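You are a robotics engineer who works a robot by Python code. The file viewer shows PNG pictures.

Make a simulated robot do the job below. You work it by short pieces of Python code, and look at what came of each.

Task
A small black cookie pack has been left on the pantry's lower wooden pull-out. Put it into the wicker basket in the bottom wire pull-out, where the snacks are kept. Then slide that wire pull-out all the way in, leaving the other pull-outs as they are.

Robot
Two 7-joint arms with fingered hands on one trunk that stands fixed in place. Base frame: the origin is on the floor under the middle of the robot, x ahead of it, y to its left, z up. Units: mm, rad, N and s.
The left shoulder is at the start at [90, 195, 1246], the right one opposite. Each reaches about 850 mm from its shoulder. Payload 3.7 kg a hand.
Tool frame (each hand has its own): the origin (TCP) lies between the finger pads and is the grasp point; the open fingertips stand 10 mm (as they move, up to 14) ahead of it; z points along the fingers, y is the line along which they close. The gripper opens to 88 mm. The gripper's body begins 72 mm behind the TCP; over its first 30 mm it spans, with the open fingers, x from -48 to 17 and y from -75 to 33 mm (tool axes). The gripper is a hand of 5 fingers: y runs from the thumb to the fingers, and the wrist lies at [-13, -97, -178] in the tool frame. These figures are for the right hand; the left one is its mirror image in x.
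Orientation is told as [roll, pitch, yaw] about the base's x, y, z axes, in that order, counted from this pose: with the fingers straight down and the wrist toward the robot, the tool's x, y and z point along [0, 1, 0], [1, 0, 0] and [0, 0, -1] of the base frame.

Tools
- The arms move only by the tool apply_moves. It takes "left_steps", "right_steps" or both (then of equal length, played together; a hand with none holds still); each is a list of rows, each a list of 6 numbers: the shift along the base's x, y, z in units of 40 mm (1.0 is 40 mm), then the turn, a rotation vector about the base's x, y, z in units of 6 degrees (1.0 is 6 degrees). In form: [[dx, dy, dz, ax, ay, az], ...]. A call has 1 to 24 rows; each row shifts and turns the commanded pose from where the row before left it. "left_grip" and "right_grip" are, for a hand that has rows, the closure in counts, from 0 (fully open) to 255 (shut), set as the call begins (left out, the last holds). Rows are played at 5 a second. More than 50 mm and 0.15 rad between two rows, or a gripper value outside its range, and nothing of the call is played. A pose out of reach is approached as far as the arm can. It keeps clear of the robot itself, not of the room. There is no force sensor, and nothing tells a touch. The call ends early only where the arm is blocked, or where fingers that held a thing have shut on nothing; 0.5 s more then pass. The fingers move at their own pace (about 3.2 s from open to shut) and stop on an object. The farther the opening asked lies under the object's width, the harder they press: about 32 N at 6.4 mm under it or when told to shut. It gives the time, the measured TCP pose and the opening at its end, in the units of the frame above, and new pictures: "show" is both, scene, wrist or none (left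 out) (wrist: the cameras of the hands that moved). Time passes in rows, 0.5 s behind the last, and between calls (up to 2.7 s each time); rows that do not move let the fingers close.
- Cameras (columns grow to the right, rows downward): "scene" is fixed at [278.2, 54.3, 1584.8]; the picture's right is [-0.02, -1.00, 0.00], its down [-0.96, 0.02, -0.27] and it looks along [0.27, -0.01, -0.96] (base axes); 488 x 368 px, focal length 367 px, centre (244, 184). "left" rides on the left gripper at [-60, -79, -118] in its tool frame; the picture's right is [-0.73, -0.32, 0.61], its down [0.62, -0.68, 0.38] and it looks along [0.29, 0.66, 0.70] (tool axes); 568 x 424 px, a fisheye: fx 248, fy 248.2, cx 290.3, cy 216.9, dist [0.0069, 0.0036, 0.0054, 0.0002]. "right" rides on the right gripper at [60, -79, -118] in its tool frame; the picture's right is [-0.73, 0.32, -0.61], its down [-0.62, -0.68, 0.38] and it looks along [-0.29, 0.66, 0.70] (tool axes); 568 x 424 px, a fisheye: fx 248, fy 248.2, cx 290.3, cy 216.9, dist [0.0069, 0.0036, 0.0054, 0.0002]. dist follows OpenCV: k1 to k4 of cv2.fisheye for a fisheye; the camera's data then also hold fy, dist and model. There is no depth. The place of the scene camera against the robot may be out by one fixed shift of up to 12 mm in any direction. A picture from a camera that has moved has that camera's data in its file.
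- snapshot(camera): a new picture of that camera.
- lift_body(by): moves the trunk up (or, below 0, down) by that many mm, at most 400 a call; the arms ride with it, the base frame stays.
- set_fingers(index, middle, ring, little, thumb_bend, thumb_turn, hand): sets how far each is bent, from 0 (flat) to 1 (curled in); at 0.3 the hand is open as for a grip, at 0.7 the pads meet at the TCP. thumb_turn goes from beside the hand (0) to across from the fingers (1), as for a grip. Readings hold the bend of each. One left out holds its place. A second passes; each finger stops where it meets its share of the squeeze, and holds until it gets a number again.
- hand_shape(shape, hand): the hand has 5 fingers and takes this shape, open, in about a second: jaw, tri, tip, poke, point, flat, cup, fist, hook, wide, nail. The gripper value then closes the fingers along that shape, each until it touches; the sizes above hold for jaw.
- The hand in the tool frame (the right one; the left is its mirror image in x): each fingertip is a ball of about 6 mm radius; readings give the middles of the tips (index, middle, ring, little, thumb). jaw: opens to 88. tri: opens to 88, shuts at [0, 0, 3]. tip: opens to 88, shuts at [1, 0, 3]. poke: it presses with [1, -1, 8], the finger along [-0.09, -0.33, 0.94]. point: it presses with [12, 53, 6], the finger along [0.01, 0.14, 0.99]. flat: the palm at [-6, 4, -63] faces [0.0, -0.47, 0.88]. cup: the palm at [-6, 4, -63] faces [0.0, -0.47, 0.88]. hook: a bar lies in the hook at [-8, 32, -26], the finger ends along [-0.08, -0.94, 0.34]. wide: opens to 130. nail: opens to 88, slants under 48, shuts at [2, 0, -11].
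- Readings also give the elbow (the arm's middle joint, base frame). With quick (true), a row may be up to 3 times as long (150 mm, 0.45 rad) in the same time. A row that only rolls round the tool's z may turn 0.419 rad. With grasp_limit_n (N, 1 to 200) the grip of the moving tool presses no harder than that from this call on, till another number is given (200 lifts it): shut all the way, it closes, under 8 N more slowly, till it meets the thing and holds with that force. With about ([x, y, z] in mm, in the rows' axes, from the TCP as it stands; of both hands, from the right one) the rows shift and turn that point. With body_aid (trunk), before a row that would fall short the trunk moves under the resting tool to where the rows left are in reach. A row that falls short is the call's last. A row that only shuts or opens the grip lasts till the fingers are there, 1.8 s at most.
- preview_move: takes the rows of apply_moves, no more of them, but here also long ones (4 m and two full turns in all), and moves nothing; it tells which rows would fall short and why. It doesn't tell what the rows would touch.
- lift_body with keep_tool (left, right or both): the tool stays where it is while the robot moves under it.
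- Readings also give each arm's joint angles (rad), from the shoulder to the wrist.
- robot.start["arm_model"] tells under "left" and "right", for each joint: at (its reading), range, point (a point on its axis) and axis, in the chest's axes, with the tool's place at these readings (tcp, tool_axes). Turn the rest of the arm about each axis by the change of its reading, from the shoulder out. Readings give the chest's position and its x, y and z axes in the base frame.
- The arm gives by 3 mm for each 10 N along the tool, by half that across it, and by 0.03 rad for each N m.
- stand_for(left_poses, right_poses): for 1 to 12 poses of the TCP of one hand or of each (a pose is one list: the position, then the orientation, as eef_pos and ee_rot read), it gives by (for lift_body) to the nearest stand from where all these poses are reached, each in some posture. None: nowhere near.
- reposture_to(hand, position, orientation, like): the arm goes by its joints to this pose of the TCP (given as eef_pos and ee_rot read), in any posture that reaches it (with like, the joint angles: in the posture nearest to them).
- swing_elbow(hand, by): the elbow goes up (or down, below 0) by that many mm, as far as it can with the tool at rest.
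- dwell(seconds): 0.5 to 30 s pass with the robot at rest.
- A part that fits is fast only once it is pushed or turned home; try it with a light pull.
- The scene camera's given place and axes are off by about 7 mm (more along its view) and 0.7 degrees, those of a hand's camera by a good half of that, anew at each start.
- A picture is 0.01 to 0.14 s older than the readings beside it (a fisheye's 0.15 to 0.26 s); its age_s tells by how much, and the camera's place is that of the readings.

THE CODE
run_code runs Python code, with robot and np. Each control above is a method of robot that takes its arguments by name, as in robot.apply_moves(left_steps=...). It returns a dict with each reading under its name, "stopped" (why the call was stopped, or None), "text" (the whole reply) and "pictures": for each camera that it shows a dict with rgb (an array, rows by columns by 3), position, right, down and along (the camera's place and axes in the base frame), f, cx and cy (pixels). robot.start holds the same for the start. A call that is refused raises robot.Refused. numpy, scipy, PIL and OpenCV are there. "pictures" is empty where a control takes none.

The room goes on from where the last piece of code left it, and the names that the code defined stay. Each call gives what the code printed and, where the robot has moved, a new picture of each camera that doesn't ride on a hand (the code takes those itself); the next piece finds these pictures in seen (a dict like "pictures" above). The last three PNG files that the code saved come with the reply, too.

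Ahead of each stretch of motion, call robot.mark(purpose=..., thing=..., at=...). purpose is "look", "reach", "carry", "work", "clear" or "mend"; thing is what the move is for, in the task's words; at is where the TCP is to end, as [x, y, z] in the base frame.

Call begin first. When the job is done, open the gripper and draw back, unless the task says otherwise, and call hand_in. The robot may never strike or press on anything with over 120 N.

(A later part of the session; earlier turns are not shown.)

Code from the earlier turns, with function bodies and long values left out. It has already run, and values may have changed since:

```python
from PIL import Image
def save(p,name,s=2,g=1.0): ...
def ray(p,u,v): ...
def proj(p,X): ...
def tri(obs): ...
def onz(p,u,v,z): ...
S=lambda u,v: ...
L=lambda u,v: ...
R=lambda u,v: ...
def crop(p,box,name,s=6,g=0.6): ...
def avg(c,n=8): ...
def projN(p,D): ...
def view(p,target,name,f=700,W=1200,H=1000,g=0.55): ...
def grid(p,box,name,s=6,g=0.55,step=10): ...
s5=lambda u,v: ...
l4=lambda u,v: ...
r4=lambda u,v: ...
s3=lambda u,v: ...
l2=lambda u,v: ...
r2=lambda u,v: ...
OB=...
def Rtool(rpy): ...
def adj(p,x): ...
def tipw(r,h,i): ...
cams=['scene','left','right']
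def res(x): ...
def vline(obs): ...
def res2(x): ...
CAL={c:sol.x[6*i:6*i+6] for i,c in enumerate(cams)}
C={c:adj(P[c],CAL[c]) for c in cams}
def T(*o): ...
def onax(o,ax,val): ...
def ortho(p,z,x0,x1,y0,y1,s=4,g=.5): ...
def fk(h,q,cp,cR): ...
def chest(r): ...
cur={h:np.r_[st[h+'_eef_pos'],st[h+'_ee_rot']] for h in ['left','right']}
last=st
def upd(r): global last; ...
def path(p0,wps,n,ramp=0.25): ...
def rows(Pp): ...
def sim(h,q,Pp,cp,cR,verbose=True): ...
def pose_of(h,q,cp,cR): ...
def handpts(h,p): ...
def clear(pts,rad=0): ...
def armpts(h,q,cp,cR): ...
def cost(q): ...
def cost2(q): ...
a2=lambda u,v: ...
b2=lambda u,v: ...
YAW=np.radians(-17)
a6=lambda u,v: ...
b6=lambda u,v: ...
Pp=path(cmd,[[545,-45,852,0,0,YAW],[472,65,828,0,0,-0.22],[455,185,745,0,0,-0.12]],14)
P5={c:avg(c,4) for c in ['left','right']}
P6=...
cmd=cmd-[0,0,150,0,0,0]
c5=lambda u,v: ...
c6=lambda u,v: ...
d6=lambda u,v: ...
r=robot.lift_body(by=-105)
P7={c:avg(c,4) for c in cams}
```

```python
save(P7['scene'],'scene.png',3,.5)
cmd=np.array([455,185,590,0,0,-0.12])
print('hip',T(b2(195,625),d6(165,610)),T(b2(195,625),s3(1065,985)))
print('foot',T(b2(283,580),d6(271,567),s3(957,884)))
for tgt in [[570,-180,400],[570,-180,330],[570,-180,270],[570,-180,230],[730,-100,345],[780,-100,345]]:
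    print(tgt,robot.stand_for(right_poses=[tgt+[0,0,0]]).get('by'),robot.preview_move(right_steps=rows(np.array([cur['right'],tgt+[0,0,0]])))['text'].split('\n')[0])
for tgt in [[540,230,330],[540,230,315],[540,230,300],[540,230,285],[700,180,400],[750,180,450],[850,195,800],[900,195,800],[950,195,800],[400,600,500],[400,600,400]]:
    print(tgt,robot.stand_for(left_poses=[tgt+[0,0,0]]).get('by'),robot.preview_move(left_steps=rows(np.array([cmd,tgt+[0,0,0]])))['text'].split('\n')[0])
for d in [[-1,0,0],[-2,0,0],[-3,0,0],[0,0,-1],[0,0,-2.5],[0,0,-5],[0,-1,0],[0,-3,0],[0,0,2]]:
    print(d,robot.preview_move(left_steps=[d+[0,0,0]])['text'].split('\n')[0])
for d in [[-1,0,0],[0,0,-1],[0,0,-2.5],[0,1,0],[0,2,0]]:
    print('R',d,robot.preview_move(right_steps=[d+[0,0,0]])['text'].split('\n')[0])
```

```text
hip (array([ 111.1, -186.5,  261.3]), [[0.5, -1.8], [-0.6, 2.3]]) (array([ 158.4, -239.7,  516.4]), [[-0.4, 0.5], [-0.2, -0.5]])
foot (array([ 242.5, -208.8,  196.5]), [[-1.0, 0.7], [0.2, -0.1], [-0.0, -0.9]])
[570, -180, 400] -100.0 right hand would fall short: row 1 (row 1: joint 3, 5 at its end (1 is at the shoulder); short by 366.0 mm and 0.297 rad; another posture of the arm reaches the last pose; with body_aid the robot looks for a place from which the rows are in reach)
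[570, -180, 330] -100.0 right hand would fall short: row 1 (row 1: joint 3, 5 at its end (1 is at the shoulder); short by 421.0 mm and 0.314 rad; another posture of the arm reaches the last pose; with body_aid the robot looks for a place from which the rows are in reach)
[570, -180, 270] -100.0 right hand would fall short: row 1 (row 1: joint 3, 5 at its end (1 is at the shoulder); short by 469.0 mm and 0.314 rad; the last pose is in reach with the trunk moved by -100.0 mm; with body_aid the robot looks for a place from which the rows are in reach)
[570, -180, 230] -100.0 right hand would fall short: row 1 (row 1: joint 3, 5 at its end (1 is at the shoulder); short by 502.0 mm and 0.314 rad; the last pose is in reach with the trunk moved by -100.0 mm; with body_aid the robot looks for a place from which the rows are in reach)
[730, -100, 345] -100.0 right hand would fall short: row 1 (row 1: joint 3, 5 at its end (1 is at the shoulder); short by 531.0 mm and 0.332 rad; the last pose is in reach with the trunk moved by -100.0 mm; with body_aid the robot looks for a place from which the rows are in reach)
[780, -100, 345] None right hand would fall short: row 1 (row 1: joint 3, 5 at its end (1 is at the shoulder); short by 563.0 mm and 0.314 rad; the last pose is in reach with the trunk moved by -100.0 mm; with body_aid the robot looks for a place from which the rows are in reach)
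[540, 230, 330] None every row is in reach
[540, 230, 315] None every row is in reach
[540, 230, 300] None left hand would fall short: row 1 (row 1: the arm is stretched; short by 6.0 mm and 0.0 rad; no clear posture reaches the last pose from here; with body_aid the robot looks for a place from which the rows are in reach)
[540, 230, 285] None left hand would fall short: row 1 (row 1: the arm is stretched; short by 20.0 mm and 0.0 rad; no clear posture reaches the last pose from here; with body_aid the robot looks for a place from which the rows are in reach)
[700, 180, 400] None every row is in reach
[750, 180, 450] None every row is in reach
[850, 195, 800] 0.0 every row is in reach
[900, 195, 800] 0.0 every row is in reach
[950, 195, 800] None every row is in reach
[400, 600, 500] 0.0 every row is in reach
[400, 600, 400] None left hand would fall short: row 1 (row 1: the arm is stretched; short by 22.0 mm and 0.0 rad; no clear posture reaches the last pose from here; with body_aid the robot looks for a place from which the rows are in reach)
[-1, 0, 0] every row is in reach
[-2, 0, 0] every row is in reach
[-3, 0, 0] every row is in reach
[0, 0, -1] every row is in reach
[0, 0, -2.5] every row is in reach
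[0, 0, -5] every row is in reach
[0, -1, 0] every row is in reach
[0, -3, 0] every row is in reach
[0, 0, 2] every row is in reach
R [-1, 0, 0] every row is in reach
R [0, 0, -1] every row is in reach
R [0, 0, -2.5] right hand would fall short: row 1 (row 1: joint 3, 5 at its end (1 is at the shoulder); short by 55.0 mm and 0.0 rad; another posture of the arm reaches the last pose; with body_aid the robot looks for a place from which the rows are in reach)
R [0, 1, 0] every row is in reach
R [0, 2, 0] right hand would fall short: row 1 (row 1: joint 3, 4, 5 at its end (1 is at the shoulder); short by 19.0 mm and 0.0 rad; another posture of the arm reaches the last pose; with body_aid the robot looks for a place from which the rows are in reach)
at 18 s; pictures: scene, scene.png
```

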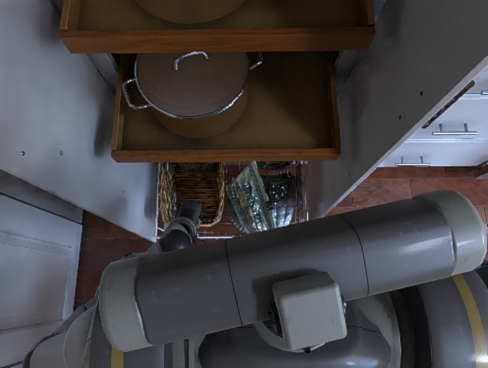

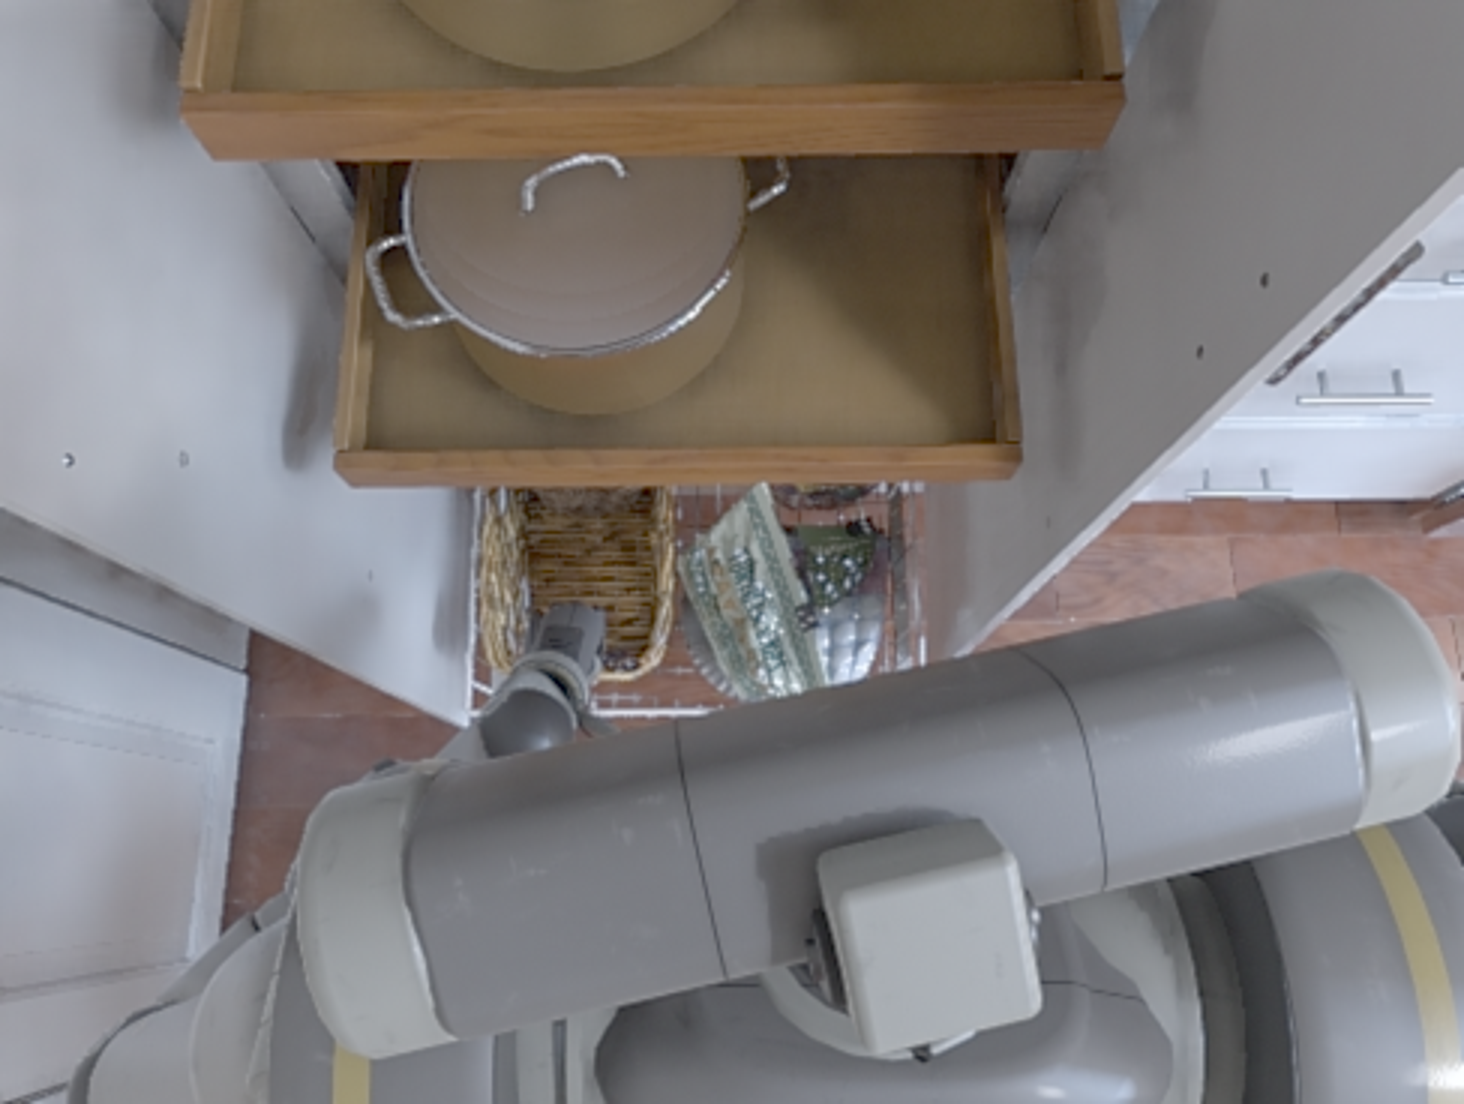

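```python
Pp=path(cmd,[[520,220,500,0,0.12,-0.13],[553,230,410,0,0.22,-0.14],[556,230,323,0,0.22,-0.14]],12)
cc=chest(last);q=np.array(last['left_joint angles'])
for p in Pp:
    q=sim('left',q,[p],*cc,verbose=False);print(p.round(2),q.round(2),clear(armpts('left',q,*cc),62),clear(handpts('left',p))['low'])
print(handpts('left',Pp[-1]).round())
print(robot.preview_move(left_steps=rows(Pp))['text'])
```

```text
[455.   185.   590.     0.     0.    -0.12] [ 0.2   0.76 -0.53  2.19 -0.12 -0.94  0.85] {'doorR': 360, 'doorL': 134, 'low': 92, 'up': 339} 90
[460.76 188.47 584.04   0.     0.01  -0.12] [ 0.22  0.76 -0.53  2.16 -0.09 -0.93  0.84] {'doorR': 362, 'doorL': 127, 'low': 89, 'up': 337} 91
[472.75 195.63 570.72   0.     0.03  -0.12] [ 0.27  0.76 -0.54  2.1  -0.04 -0.91  0.82] {'doorR': 366, 'doorL': 114, 'low': 83, 'up': 333} 89
[489.87 205.49 549.2    0.     0.06  -0.12] [ 0.34  0.75 -0.57  1.99  0.03 -0.87  0.78] {'doorR': 373, 'doorL': 96, 'low': 77, 'up': 331} 75
[505.92 213.92 525.39   0.     0.09  -0.13] [ 0.42  0.73 -0.6   1.87  0.1  -0.83  0.74] {'doorR': 379, 'doorL': 81, 'low': 72, 'up': 334} 75
[519.77 219.92 500.46   0.     0.12  -0.13] [ 0.49  0.7  -0.63  1.74  0.15 -0.79  0.69] {'doorR': 384, 'doorL': 69, 'low': 67, 'up': 341} 90
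[532.93 224.39 474.21   0.     0.16  -0.13] [ 0.57  0.66 -0.68  1.6   0.21 -0.75  0.63] {'doorR': 388, 'doorL': 60, 'low': 66, 'up': 351} 113
[544.92 228.05 446.37   0.     0.2   -0.14] [ 0.65  0.61 -0.72  1.44  0.28 -0.71  0.57] {'doorR': 391, 'doorL': 53, 'low': 74, 'up': 359} 141
[552.31 229.92 417.01   0.     0.22  -0.14] [ 0.71  0.55 -0.76  1.27  0.32 -0.64  0.51] {'doorR': 392, 'doorL': 54, 'low': 88, 'up': 367} 171
[554.39 230.   385.96   0.     0.22  -0.14] [ 0.76  0.48 -0.79  1.08  0.34 -0.53  0.47] {'doorR': 392, 'doorL': 60, 'low': 104, 'up': 364} 202
[555.59 230.   354.45   0.     0.22  -0.14] [ 0.82  0.4  -0.83  0.85  0.38 -0.4   0.41] {'doorR': 392, 'doorL': 69, 'low': 115, 'up': 355} 234
[555.96 230.   333.08   0.     0.22  -0.14] [ 0.89  0.33 -0.89  0.64  0.49 -0.28  0.34] {'doorR': 392, 'doorL': 79, 'low': 115, 'up': 343} 255
[556.   230.   323.     0.     0.22  -0.14] [ 0.94  0.28 -0.97  0.49  0.64 -0.2   0.25] {'doorR': 392, 'doorL': 86, 'low': 110, 'up': 334} 265
[[611. 202. 301.]
 [621. 269. 301.]
 [624. 200. 358.]
 [633. 268. 358.]
 [499. 238. 327.]
 [617. 270. 415.]
 [608. 206. 415.]
 [512. 285. 439.]
 [493. 153. 455.]
 [520. 174. 450.]
 [472. 181. 461.]
 [568. 289. 476.]
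 [585. 239. 491.]]
every row is in reach
left fingertips at the last pose, as now bent (base frame): [[555.0, 225.0, 320.0], [557.0, 239.0, 319.0], [558.0, 253.0, 322.0], [563.0, 264.0, 332.0], [541.0, 233.0, 323.0]]
at 18 s; pictures: scene
```

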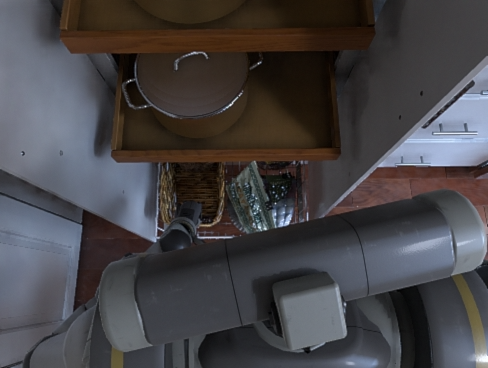

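```python
Pp=path(cmd,[[520,220,500,0,0.12,-0.13],[552,230,410,0,0.2,-0.14],[553,230,317,0,0.2,-0.14]],13)
pv=robot.preview_move(left_steps=rows(Pp))['text'];print(pv)
if pv.startswith('every'):
    robot.mark(purpose='carry',thing='small black cookie pack',at=[553,230,317])
    r=robot.apply_moves(left_steps=rows(Pp),show='wrist');upd(r);cmd=Pp[-1]
    P8={c:avg(c,4) for c in cams};save(P8['left'],'left.png',2,.55)
    C['l8']=adj(P8['left'],CAL['left']);C['r8']=adj(P8['right'],CAL['right'])
    view(C['r8'],[520,150,420],'vr.png',900,1300,1000)
    print([robot.stand_for(left_poses=[[553,230,z,0,.2,-.14]]).get('by') for z in [400,350,317,270]])
```

```text
every row is in reach
left fingertips at the last pose, as now bent (base frame): [[552.0, 225.0, 314.0], [554.0, 239.0, 313.0], [555.0, 253.0, 316.0], [560.0, 264.0, 326.0], [538.0, 233.0, 317.0]]
clock: 21.2
left_eef_pos: [551.9, 229.5, 318.7]
left_ee_rot: [0.0, 0.197, -0.139]
left_finger_gap: 0.0
left_shape: jaw
left_bend: [0.71, 0.71, 0.71, 0.72, 0.65, 1.0]
left_fingertips: [[-5.3, 0.3, 2.7], [9.6, 0.8, 4.8], [23.5, 0.6, 1.5], [34.8, 0.8, -9.6], [1.1, -13.9, 3.1]]
left_joint angles: [0.93, 0.271, -0.963, 0.463, 0.616, -0.148, 0.253]
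left_elbow: [337.4, 259.6, 776.9]
right_eef_pos: [330.4, -349.5, 686.5]
right_ee_rot: [0.148, 0.126, 0.299]
right_finger_gap: 87.7
right_shape: jaw
right_bend: [0.3, 0.3, 0.3, 0.3, 0.3, 0.97]
right_fingertips: [[4.9, 49.0, 2.3], [-9.4, 49.1, 2.7], [-23.7, 49.8, 0.8], [-36.4, 47.3, -16.1], [-0.3, -50.3, 1.2]]
right_joint angles: [1.667, 1.962, -2.199, 2.342, -2.854, 0.201, -2.25]
right_elbow: [117.0, -511.4, 1118.2]
left joints allow a turn about the tool's z of: [0.0, 0.0]
trunk travel left (down, up): [-109.0, 306.0]
chest position: [200.3, 0.8, 1093.7]
chest axes: [[0.8234, 0.0, -0.5675], [0.0, 1.0, 0.0], [0.5675, 0.0, 0.8234]]
[0.0, 0.0, None, None]
at 21 s; pictures: scene, left.png, vr.png
```

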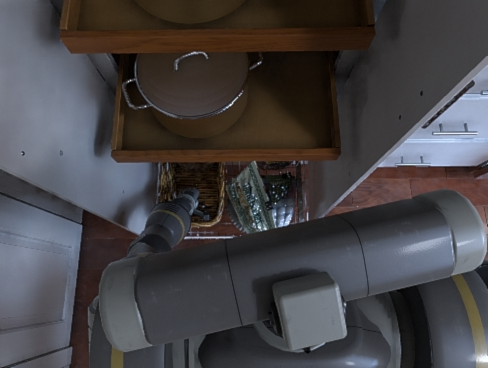

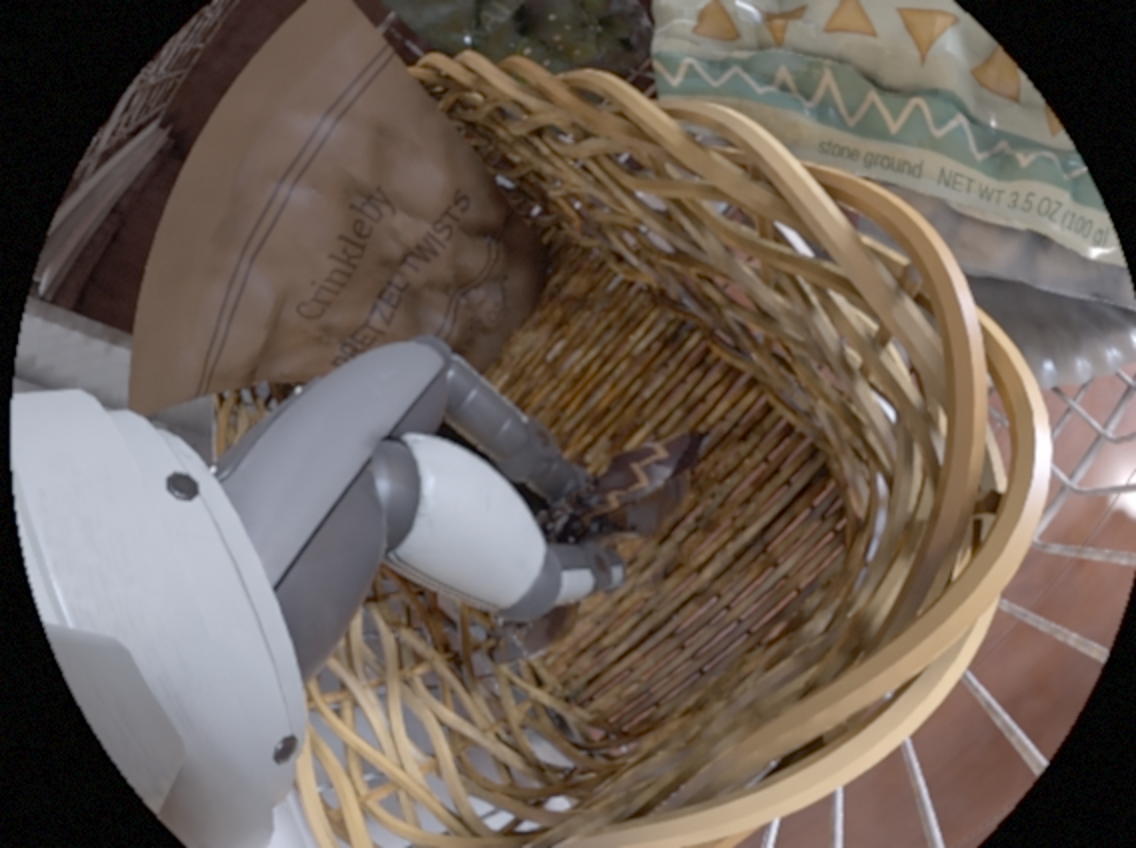

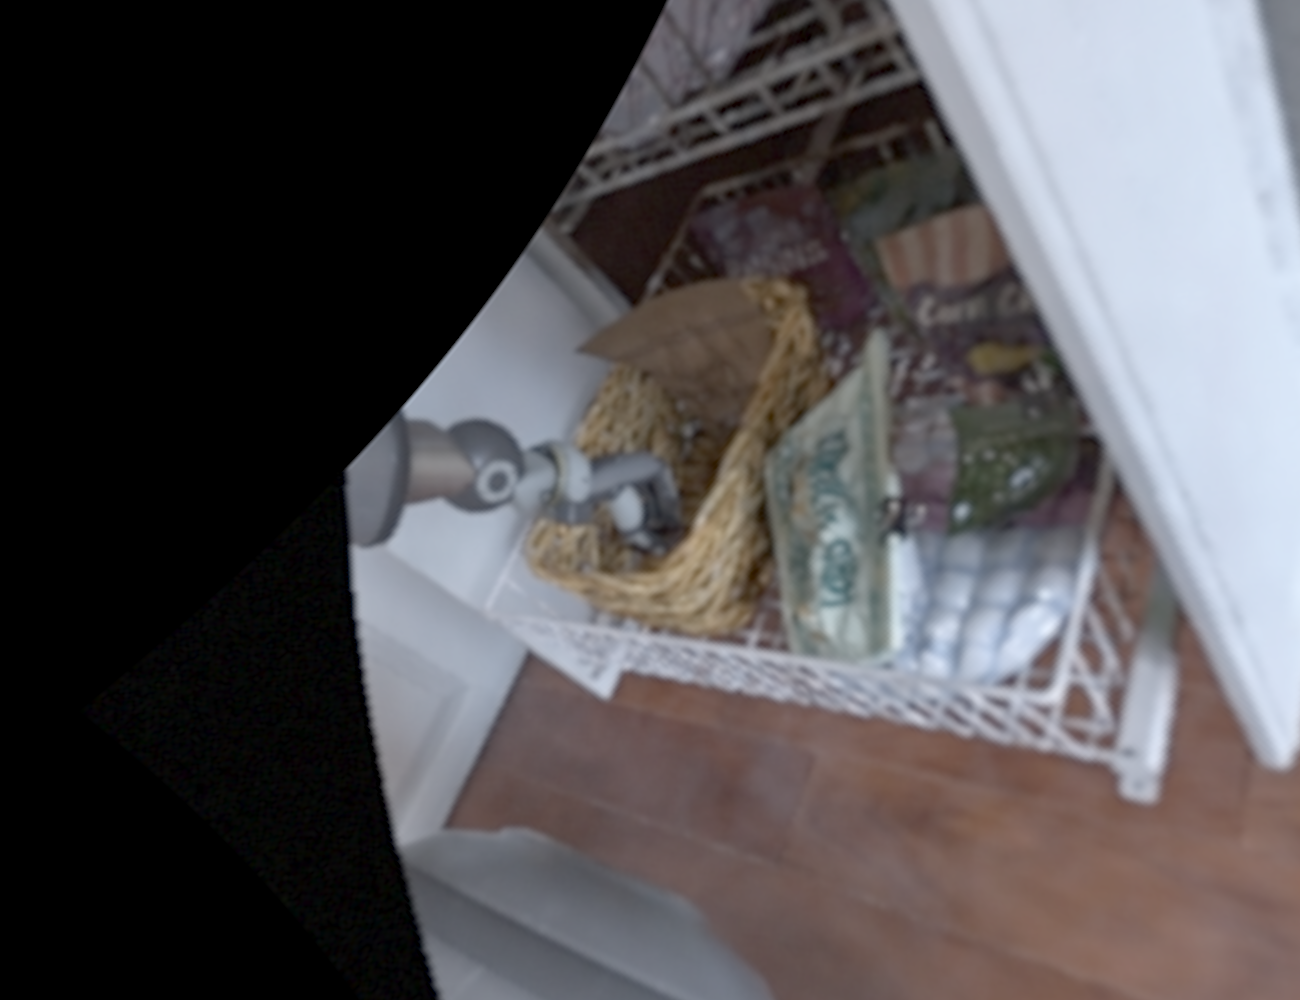

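```python
robot.mark(purpose='carry',thing='small black cookie pack',at=[553,230,277])
r=robot.lift_body(by=-40);upd(r)
P9={c:avg(c,3) for c in ['left']};save(P9['left'],'left.png',2,.55)
Image.fromarray(np.vstack([np.hstack([ortho(C[c],z,440,760,100,380,s=1.5,g=.6) for c in ['scene','l5','l6','l8']]) for z in [235,255]])).save('c1.png')
```

```text
clock: 22.1
left_eef_pos: [552.7, 229.6, 315.4]
left_ee_rot: [0.001, 0.197, -0.139]
left_finger_gap: 0.0
left_shape: jaw
left_bend: [0.71, 0.71, 0.71, 0.72, 0.65, 1.0]
left_fingertips: [[-5.3, 0.3, 2.7], [9.6, 0.8, 4.8], [23.5, 0.6, 1.5], [34.8, 0.8, -9.6], [1.1, -13.9, 3.1]]
left_joint angles: [0.949, 0.276, -1.035, 0.457, 0.574, -0.136, 0.363]
left_elbow: [341.4, 260.3, 779.1]
left hand out of reach, approached as far as the arm can: row 1 (row 1: the arm would meet the robot's body; short by 38.0 mm and 0.0 rad)
right_eef_pos: [328.8, -348.9, 685.0]
right_ee_rot: [0.148, 0.126, 0.299]
right_finger_gap: 87.7
right_shape: jaw
right_bend: [0.3, 0.3, 0.3, 0.3, 0.3, 0.97]
right_fingertips: [[4.9, 49.0, 2.3], [-9.4, 49.1, 2.7], [-23.7, 49.8, 0.8], [-36.4, 47.3, -16.1], [-0.3, -50.3, 1.2]]
right_joint angles: [1.674, 1.967, -2.201, 2.344, -2.859, 0.199, -2.25]
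right_elbow: [115.0, -510.4, 1117.9]
trunk travel left (down, up): [-107.0, 308.0]
chest position: [202.6, 0.2, 1091.7]
chest axes: [[0.8192, 0.0, -0.5735], [0.0, 1.0, 0.0], [0.5735, 0.0, 0.8192]]
at 22 s; pictures: scene, left.png, c1.png
```

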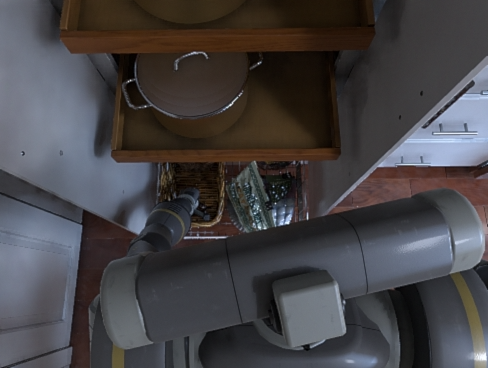

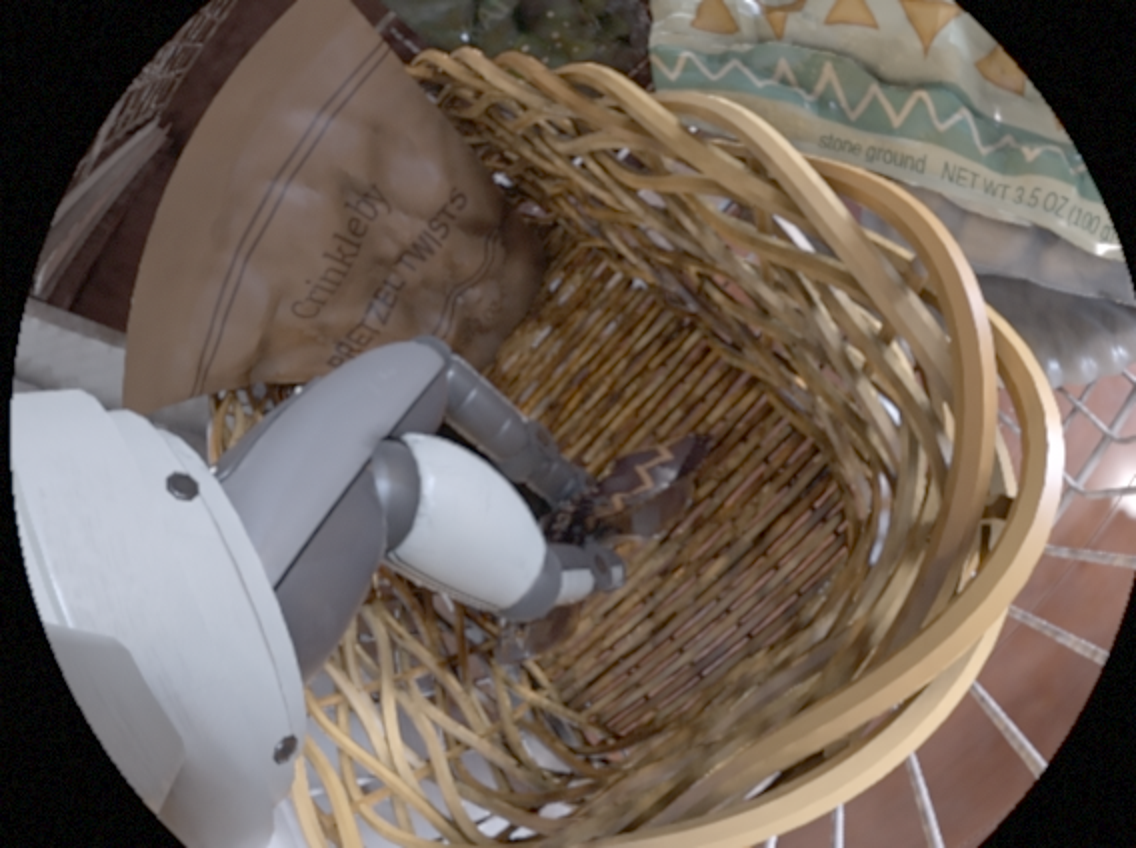

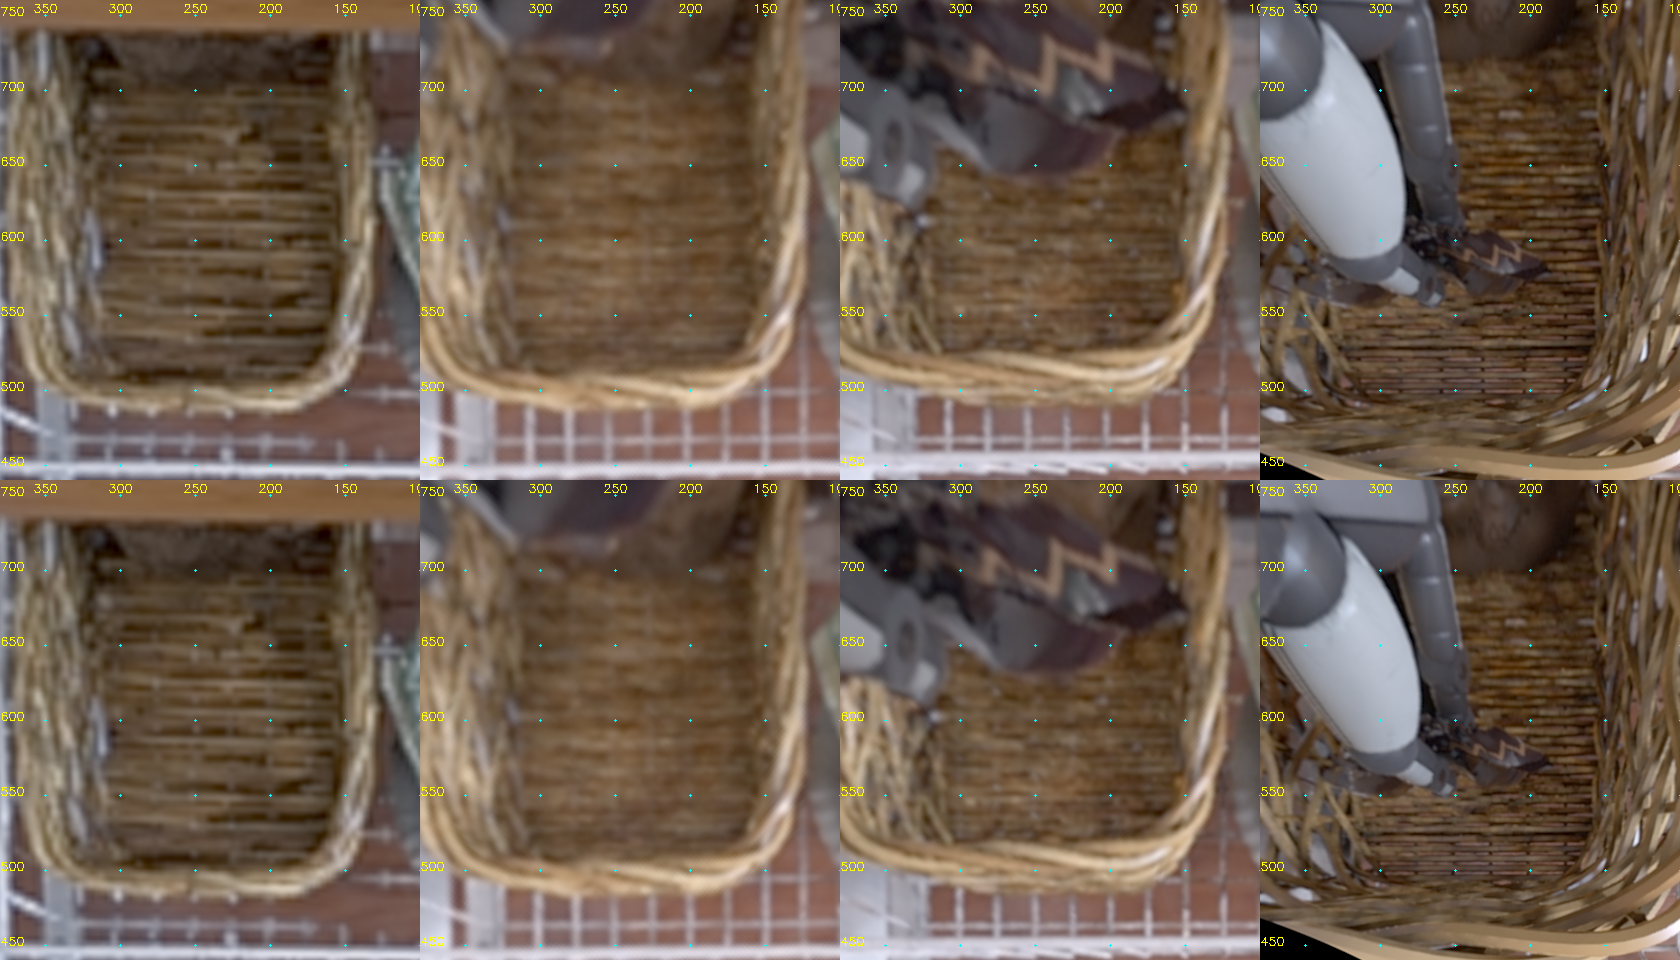

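```python
cmd=np.array([553,230,315,0,0.2,-0.14])
robot.mark(purpose='clear',thing='small black cookie pack',at=[553,230,315])
r=robot.apply_moves(left_steps=[[0]*6],left_grip=85,show='wrist');upd(r)
P9={c:avg(c,3) for c in ['left']};save(P9['left'],'left.png',2,.55)
print([robot.stand_for(left_poses=[[553,230,z,0,.2,-.14]]).get('by') for z in [400,350,317,270]])
```

```text
clock: 23.3
left_eef_pos: [552.4, 229.4, 315.3]
left_ee_rot: [0.001, 0.197, -0.139]
left_finger_gap: 58.6
left_shape: jaw
left_bend: [0.44, 0.43, 0.43, 0.43, 0.43, 0.99]
left_fingertips: [[-4.6, 34.8, 2.7], [9.8, 34.9, 3.8], [22.7, 36.6, -0.1], [36.5, 37.5, -11.3], [-0.9, -36.2, 3.2]]
left_joint angles: [0.948, 0.276, -1.035, 0.457, 0.574, -0.136, 0.363]
left_elbow: [341.4, 260.3, 779.1]
right_eef_pos: [328.8, -348.8, 685.0]
right_ee_rot: [0.148, 0.126, 0.299]
right_finger_gap: 87.7
right_shape: jaw
right_bend: [0.3, 0.3, 0.3, 0.3, 0.3, 0.97]
right_fingertips: [[4.9, 49.0, 2.3], [-9.4, 49.1, 2.7], [-23.7, 49.8, 0.8], [-36.4, 47.3, -16.1], [-0.3, -50.3, 1.2]]
right_joint angles: [1.674, 1.967, -2.201, 2.344, -2.859, 0.199, -2.25]
right_elbow: [115.0, -510.4, 1117.9]
left joints allow a turn about the tool's z of: [0.0, 0.0]
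trunk travel left (down, up): [-107.0, 308.0]
chest position: [202.5, 0.2, 1091.7]
chest axes: [[0.8192, 0.0, -0.5735], [0.0, 1.0, 0.0], [0.5735, 0.0, 0.8192]]
[0.0, 0.0, None, None]
at 23 s; pictures: scene, left.png
```

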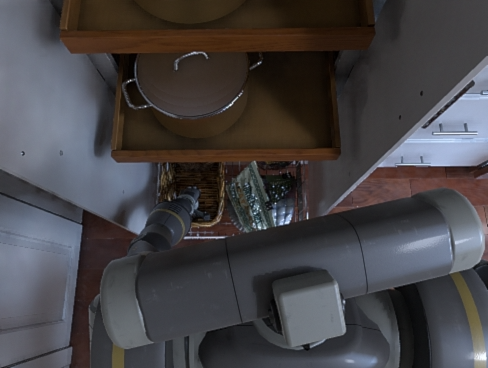

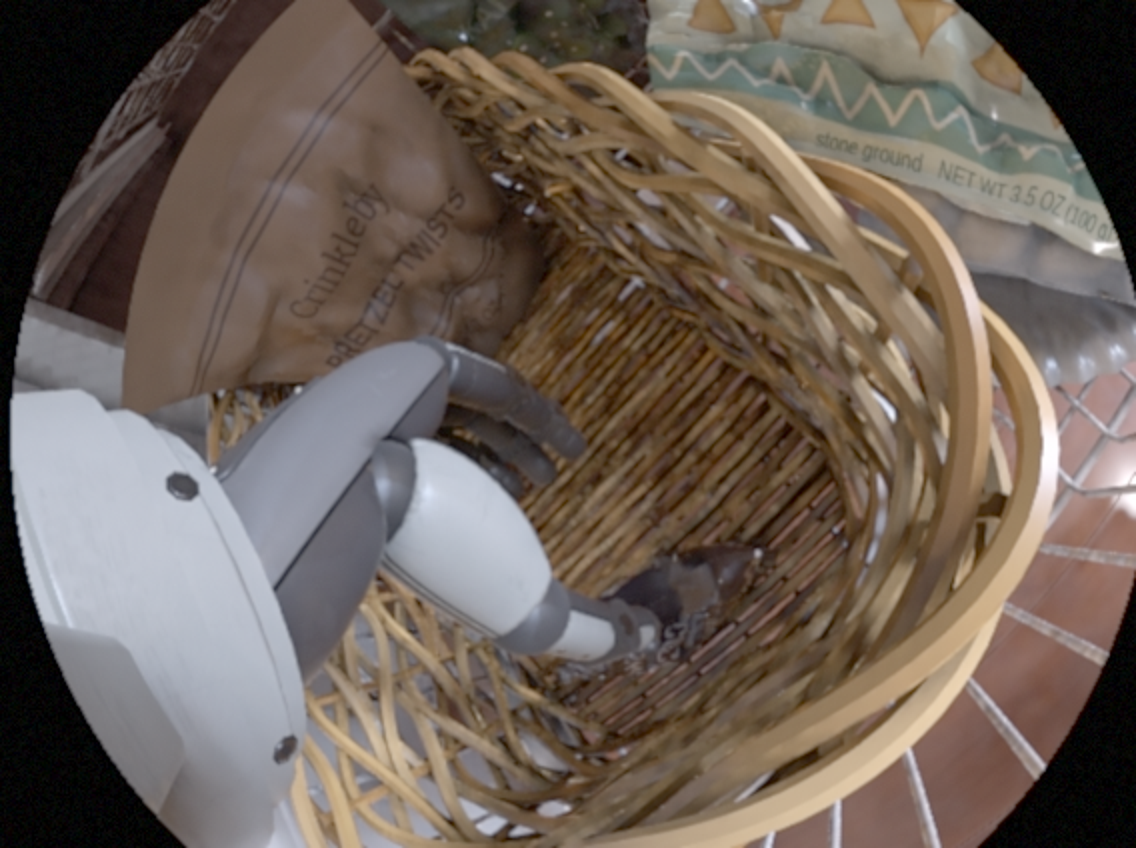

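```python
Pp=path(cmd,[[556,230,400,0,0.17,-0.13],[540,220,530,0,0.0,-0.05]],9)
cc=chest(last);q=np.array(last['left_joint angles'])
for p in Pp:
    q=sim('left',q,[p],*cc,verbose=False);print(p.round(2),q.round(2),clear(armpts('left',q,*cc),62),clear(handpts('left',p))['low'])
pv=robot.preview_move(left_steps=rows(Pp))['text'];print(pv)
```

```text
[553.   230.   315.     0.     0.2   -0.14] [ 0.96  0.28 -1.08  0.44  0.64 -0.13  0.35] {'doorR': 393, 'doorL': 88, 'low': 113, 'up': 331} 273
[553.87 230.   326.2    0.     0.2   -0.14] [ 0.89  0.33 -0.93  0.62  0.45 -0.23  0.41] {'doorR': 393, 'doorL': 80, 'low': 119, 'up': 343} 262
[555.22 230.   351.6    0.     0.19  -0.14] [ 0.81  0.41 -0.83  0.87  0.33 -0.37  0.48] {'doorR': 393, 'doorL': 69, 'low': 121, 'up': 356} 236
[555.93 230.   383.02   0.     0.18  -0.13] [ 0.74  0.49 -0.78  1.09  0.27 -0.49  0.53] {'doorR': 393, 'doorL': 61, 'low': 112, 'up': 366} 204
[555.83 229.87 413.27   0.     0.16  -0.13] [ 0.69  0.55 -0.74  1.27  0.24 -0.58  0.57] {'doorR': 393, 'doorL': 57, 'low': 98, 'up': 372} 174
[554.22 228.75 442.78   0.     0.14  -0.12] [ 0.64  0.6  -0.7   1.43  0.2  -0.65  0.62] {'doorR': 392, 'doorL': 56, 'low': 82, 'up': 366} 144
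[551.07 226.65 471.57   0.     0.1   -0.1 ] [ 0.58  0.64 -0.65  1.57  0.15 -0.71  0.68] {'doorR': 390, 'doorL': 59, 'low': 66, 'up': 353} 115
[546.55 223.81 499.54   0.     0.06  -0.08] [ 0.52  0.66 -0.6   1.7   0.09 -0.76  0.73] {'doorR': 387, 'doorL': 65, 'low': 59, 'up': 339} 87
[542.13 221.2  520.9    0.     0.02  -0.06] [ 0.46  0.68 -0.57  1.79  0.04 -0.79  0.78] {'doorR': 384, 'doorL': 72, 'low': 58, 'up': 330} 69
[540.   220.   530.     0.    -0.    -0.05] [ 0.44  0.68 -0.55  1.83  0.01 -0.8   0.8 ] {'doorR': 382, 'doorL': 76, 'low': 57, 'up': 327} 62
every row is in reach
left fingertips at the last pose, as now bent (base frame): [[574.0, 213.0, 527.0], [575.0, 227.0, 526.0], [576.0, 241.0, 530.0], [578.0, 253.0, 541.0], [503.0, 222.0, 527.0]]
at 23 s; pictures: scene
```

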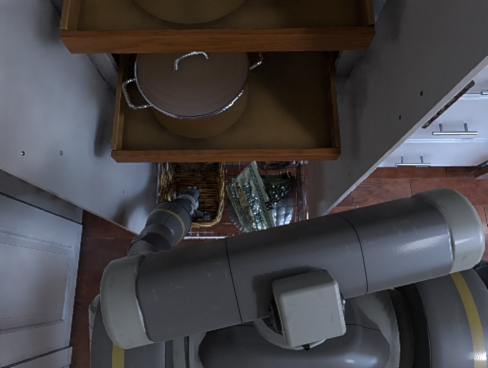

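```python
robot.mark(purpose='clear',thing='wicker basket',at=[540,220,530])
r=robot.apply_moves(left_steps=rows(Pp),left_grip=50,show='wrist');upd(r);cmd=Pp[-1]
PA={c:avg(c,5) for c in cams};save(PA['left'],'left.png',2,.55)
C['lA']=adj(PA['left'],CAL['left']);C['rA']=adj(PA['right'],CAL['right'])
VLA=view(C['lA'],[700,100,380],'vl.png',560,1400,1200)
VRA=view(C['rA'],[620,150,400],'vr.png',1000,1300,1000)
```

```text
clock: 25.6
left_eef_pos: [538.5, 220.4, 528.3]
left_ee_rot: [0.002, -0.001, -0.058]
left_finger_gap: 70.7
left_shape: jaw
left_bend: [0.38, 0.38, 0.38, 0.38, 0.38, 0.98]
left_fingertips: [[-5.0, 40.8, 3.6], [10.4, 41.3, 5.2], [22.9, 41.7, -0.2], [36.0, 42.2, -13.4], [-0.2, -42.1, 3.5]]
left_joint angles: [0.408, 0.641, -0.492, 1.833, 0.023, -0.796, 0.724]
left_elbow: [194.3, 381.5, 802.9]
right_eef_pos: [329.0, -348.9, 684.7]
right_ee_rot: [0.148, 0.126, 0.299]
right_finger_gap: 87.7
right_shape: jaw
right_bend: [0.3, 0.3, 0.3, 0.3, 0.3, 0.97]
right_fingertips: [[4.9, 49.0, 2.3], [-9.4, 49.1, 2.7], [-23.7, 49.8, 0.8], [-36.4, 47.3, -16.1], [-0.3, -50.3, 1.2]]
right_joint angles: [1.674, 1.967, -2.201, 2.344, -2.857, 0.199, -2.25]
right_elbow: [115.0, -510.4, 1117.9]
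left joints allow a turn about the tool's z of: [0.873, -3.665]
trunk travel left (down, up): [-107.0, 308.0]
chest position: [202.8, 0.2, 1091.5]
chest axes: [[0.8187, 0.0, -0.5742], [0.0, 1.0, 0.0], [0.5742, 0.0, 0.8187]]
at 26 s; pictures: scene, left.png, vl.png, vr.png
```

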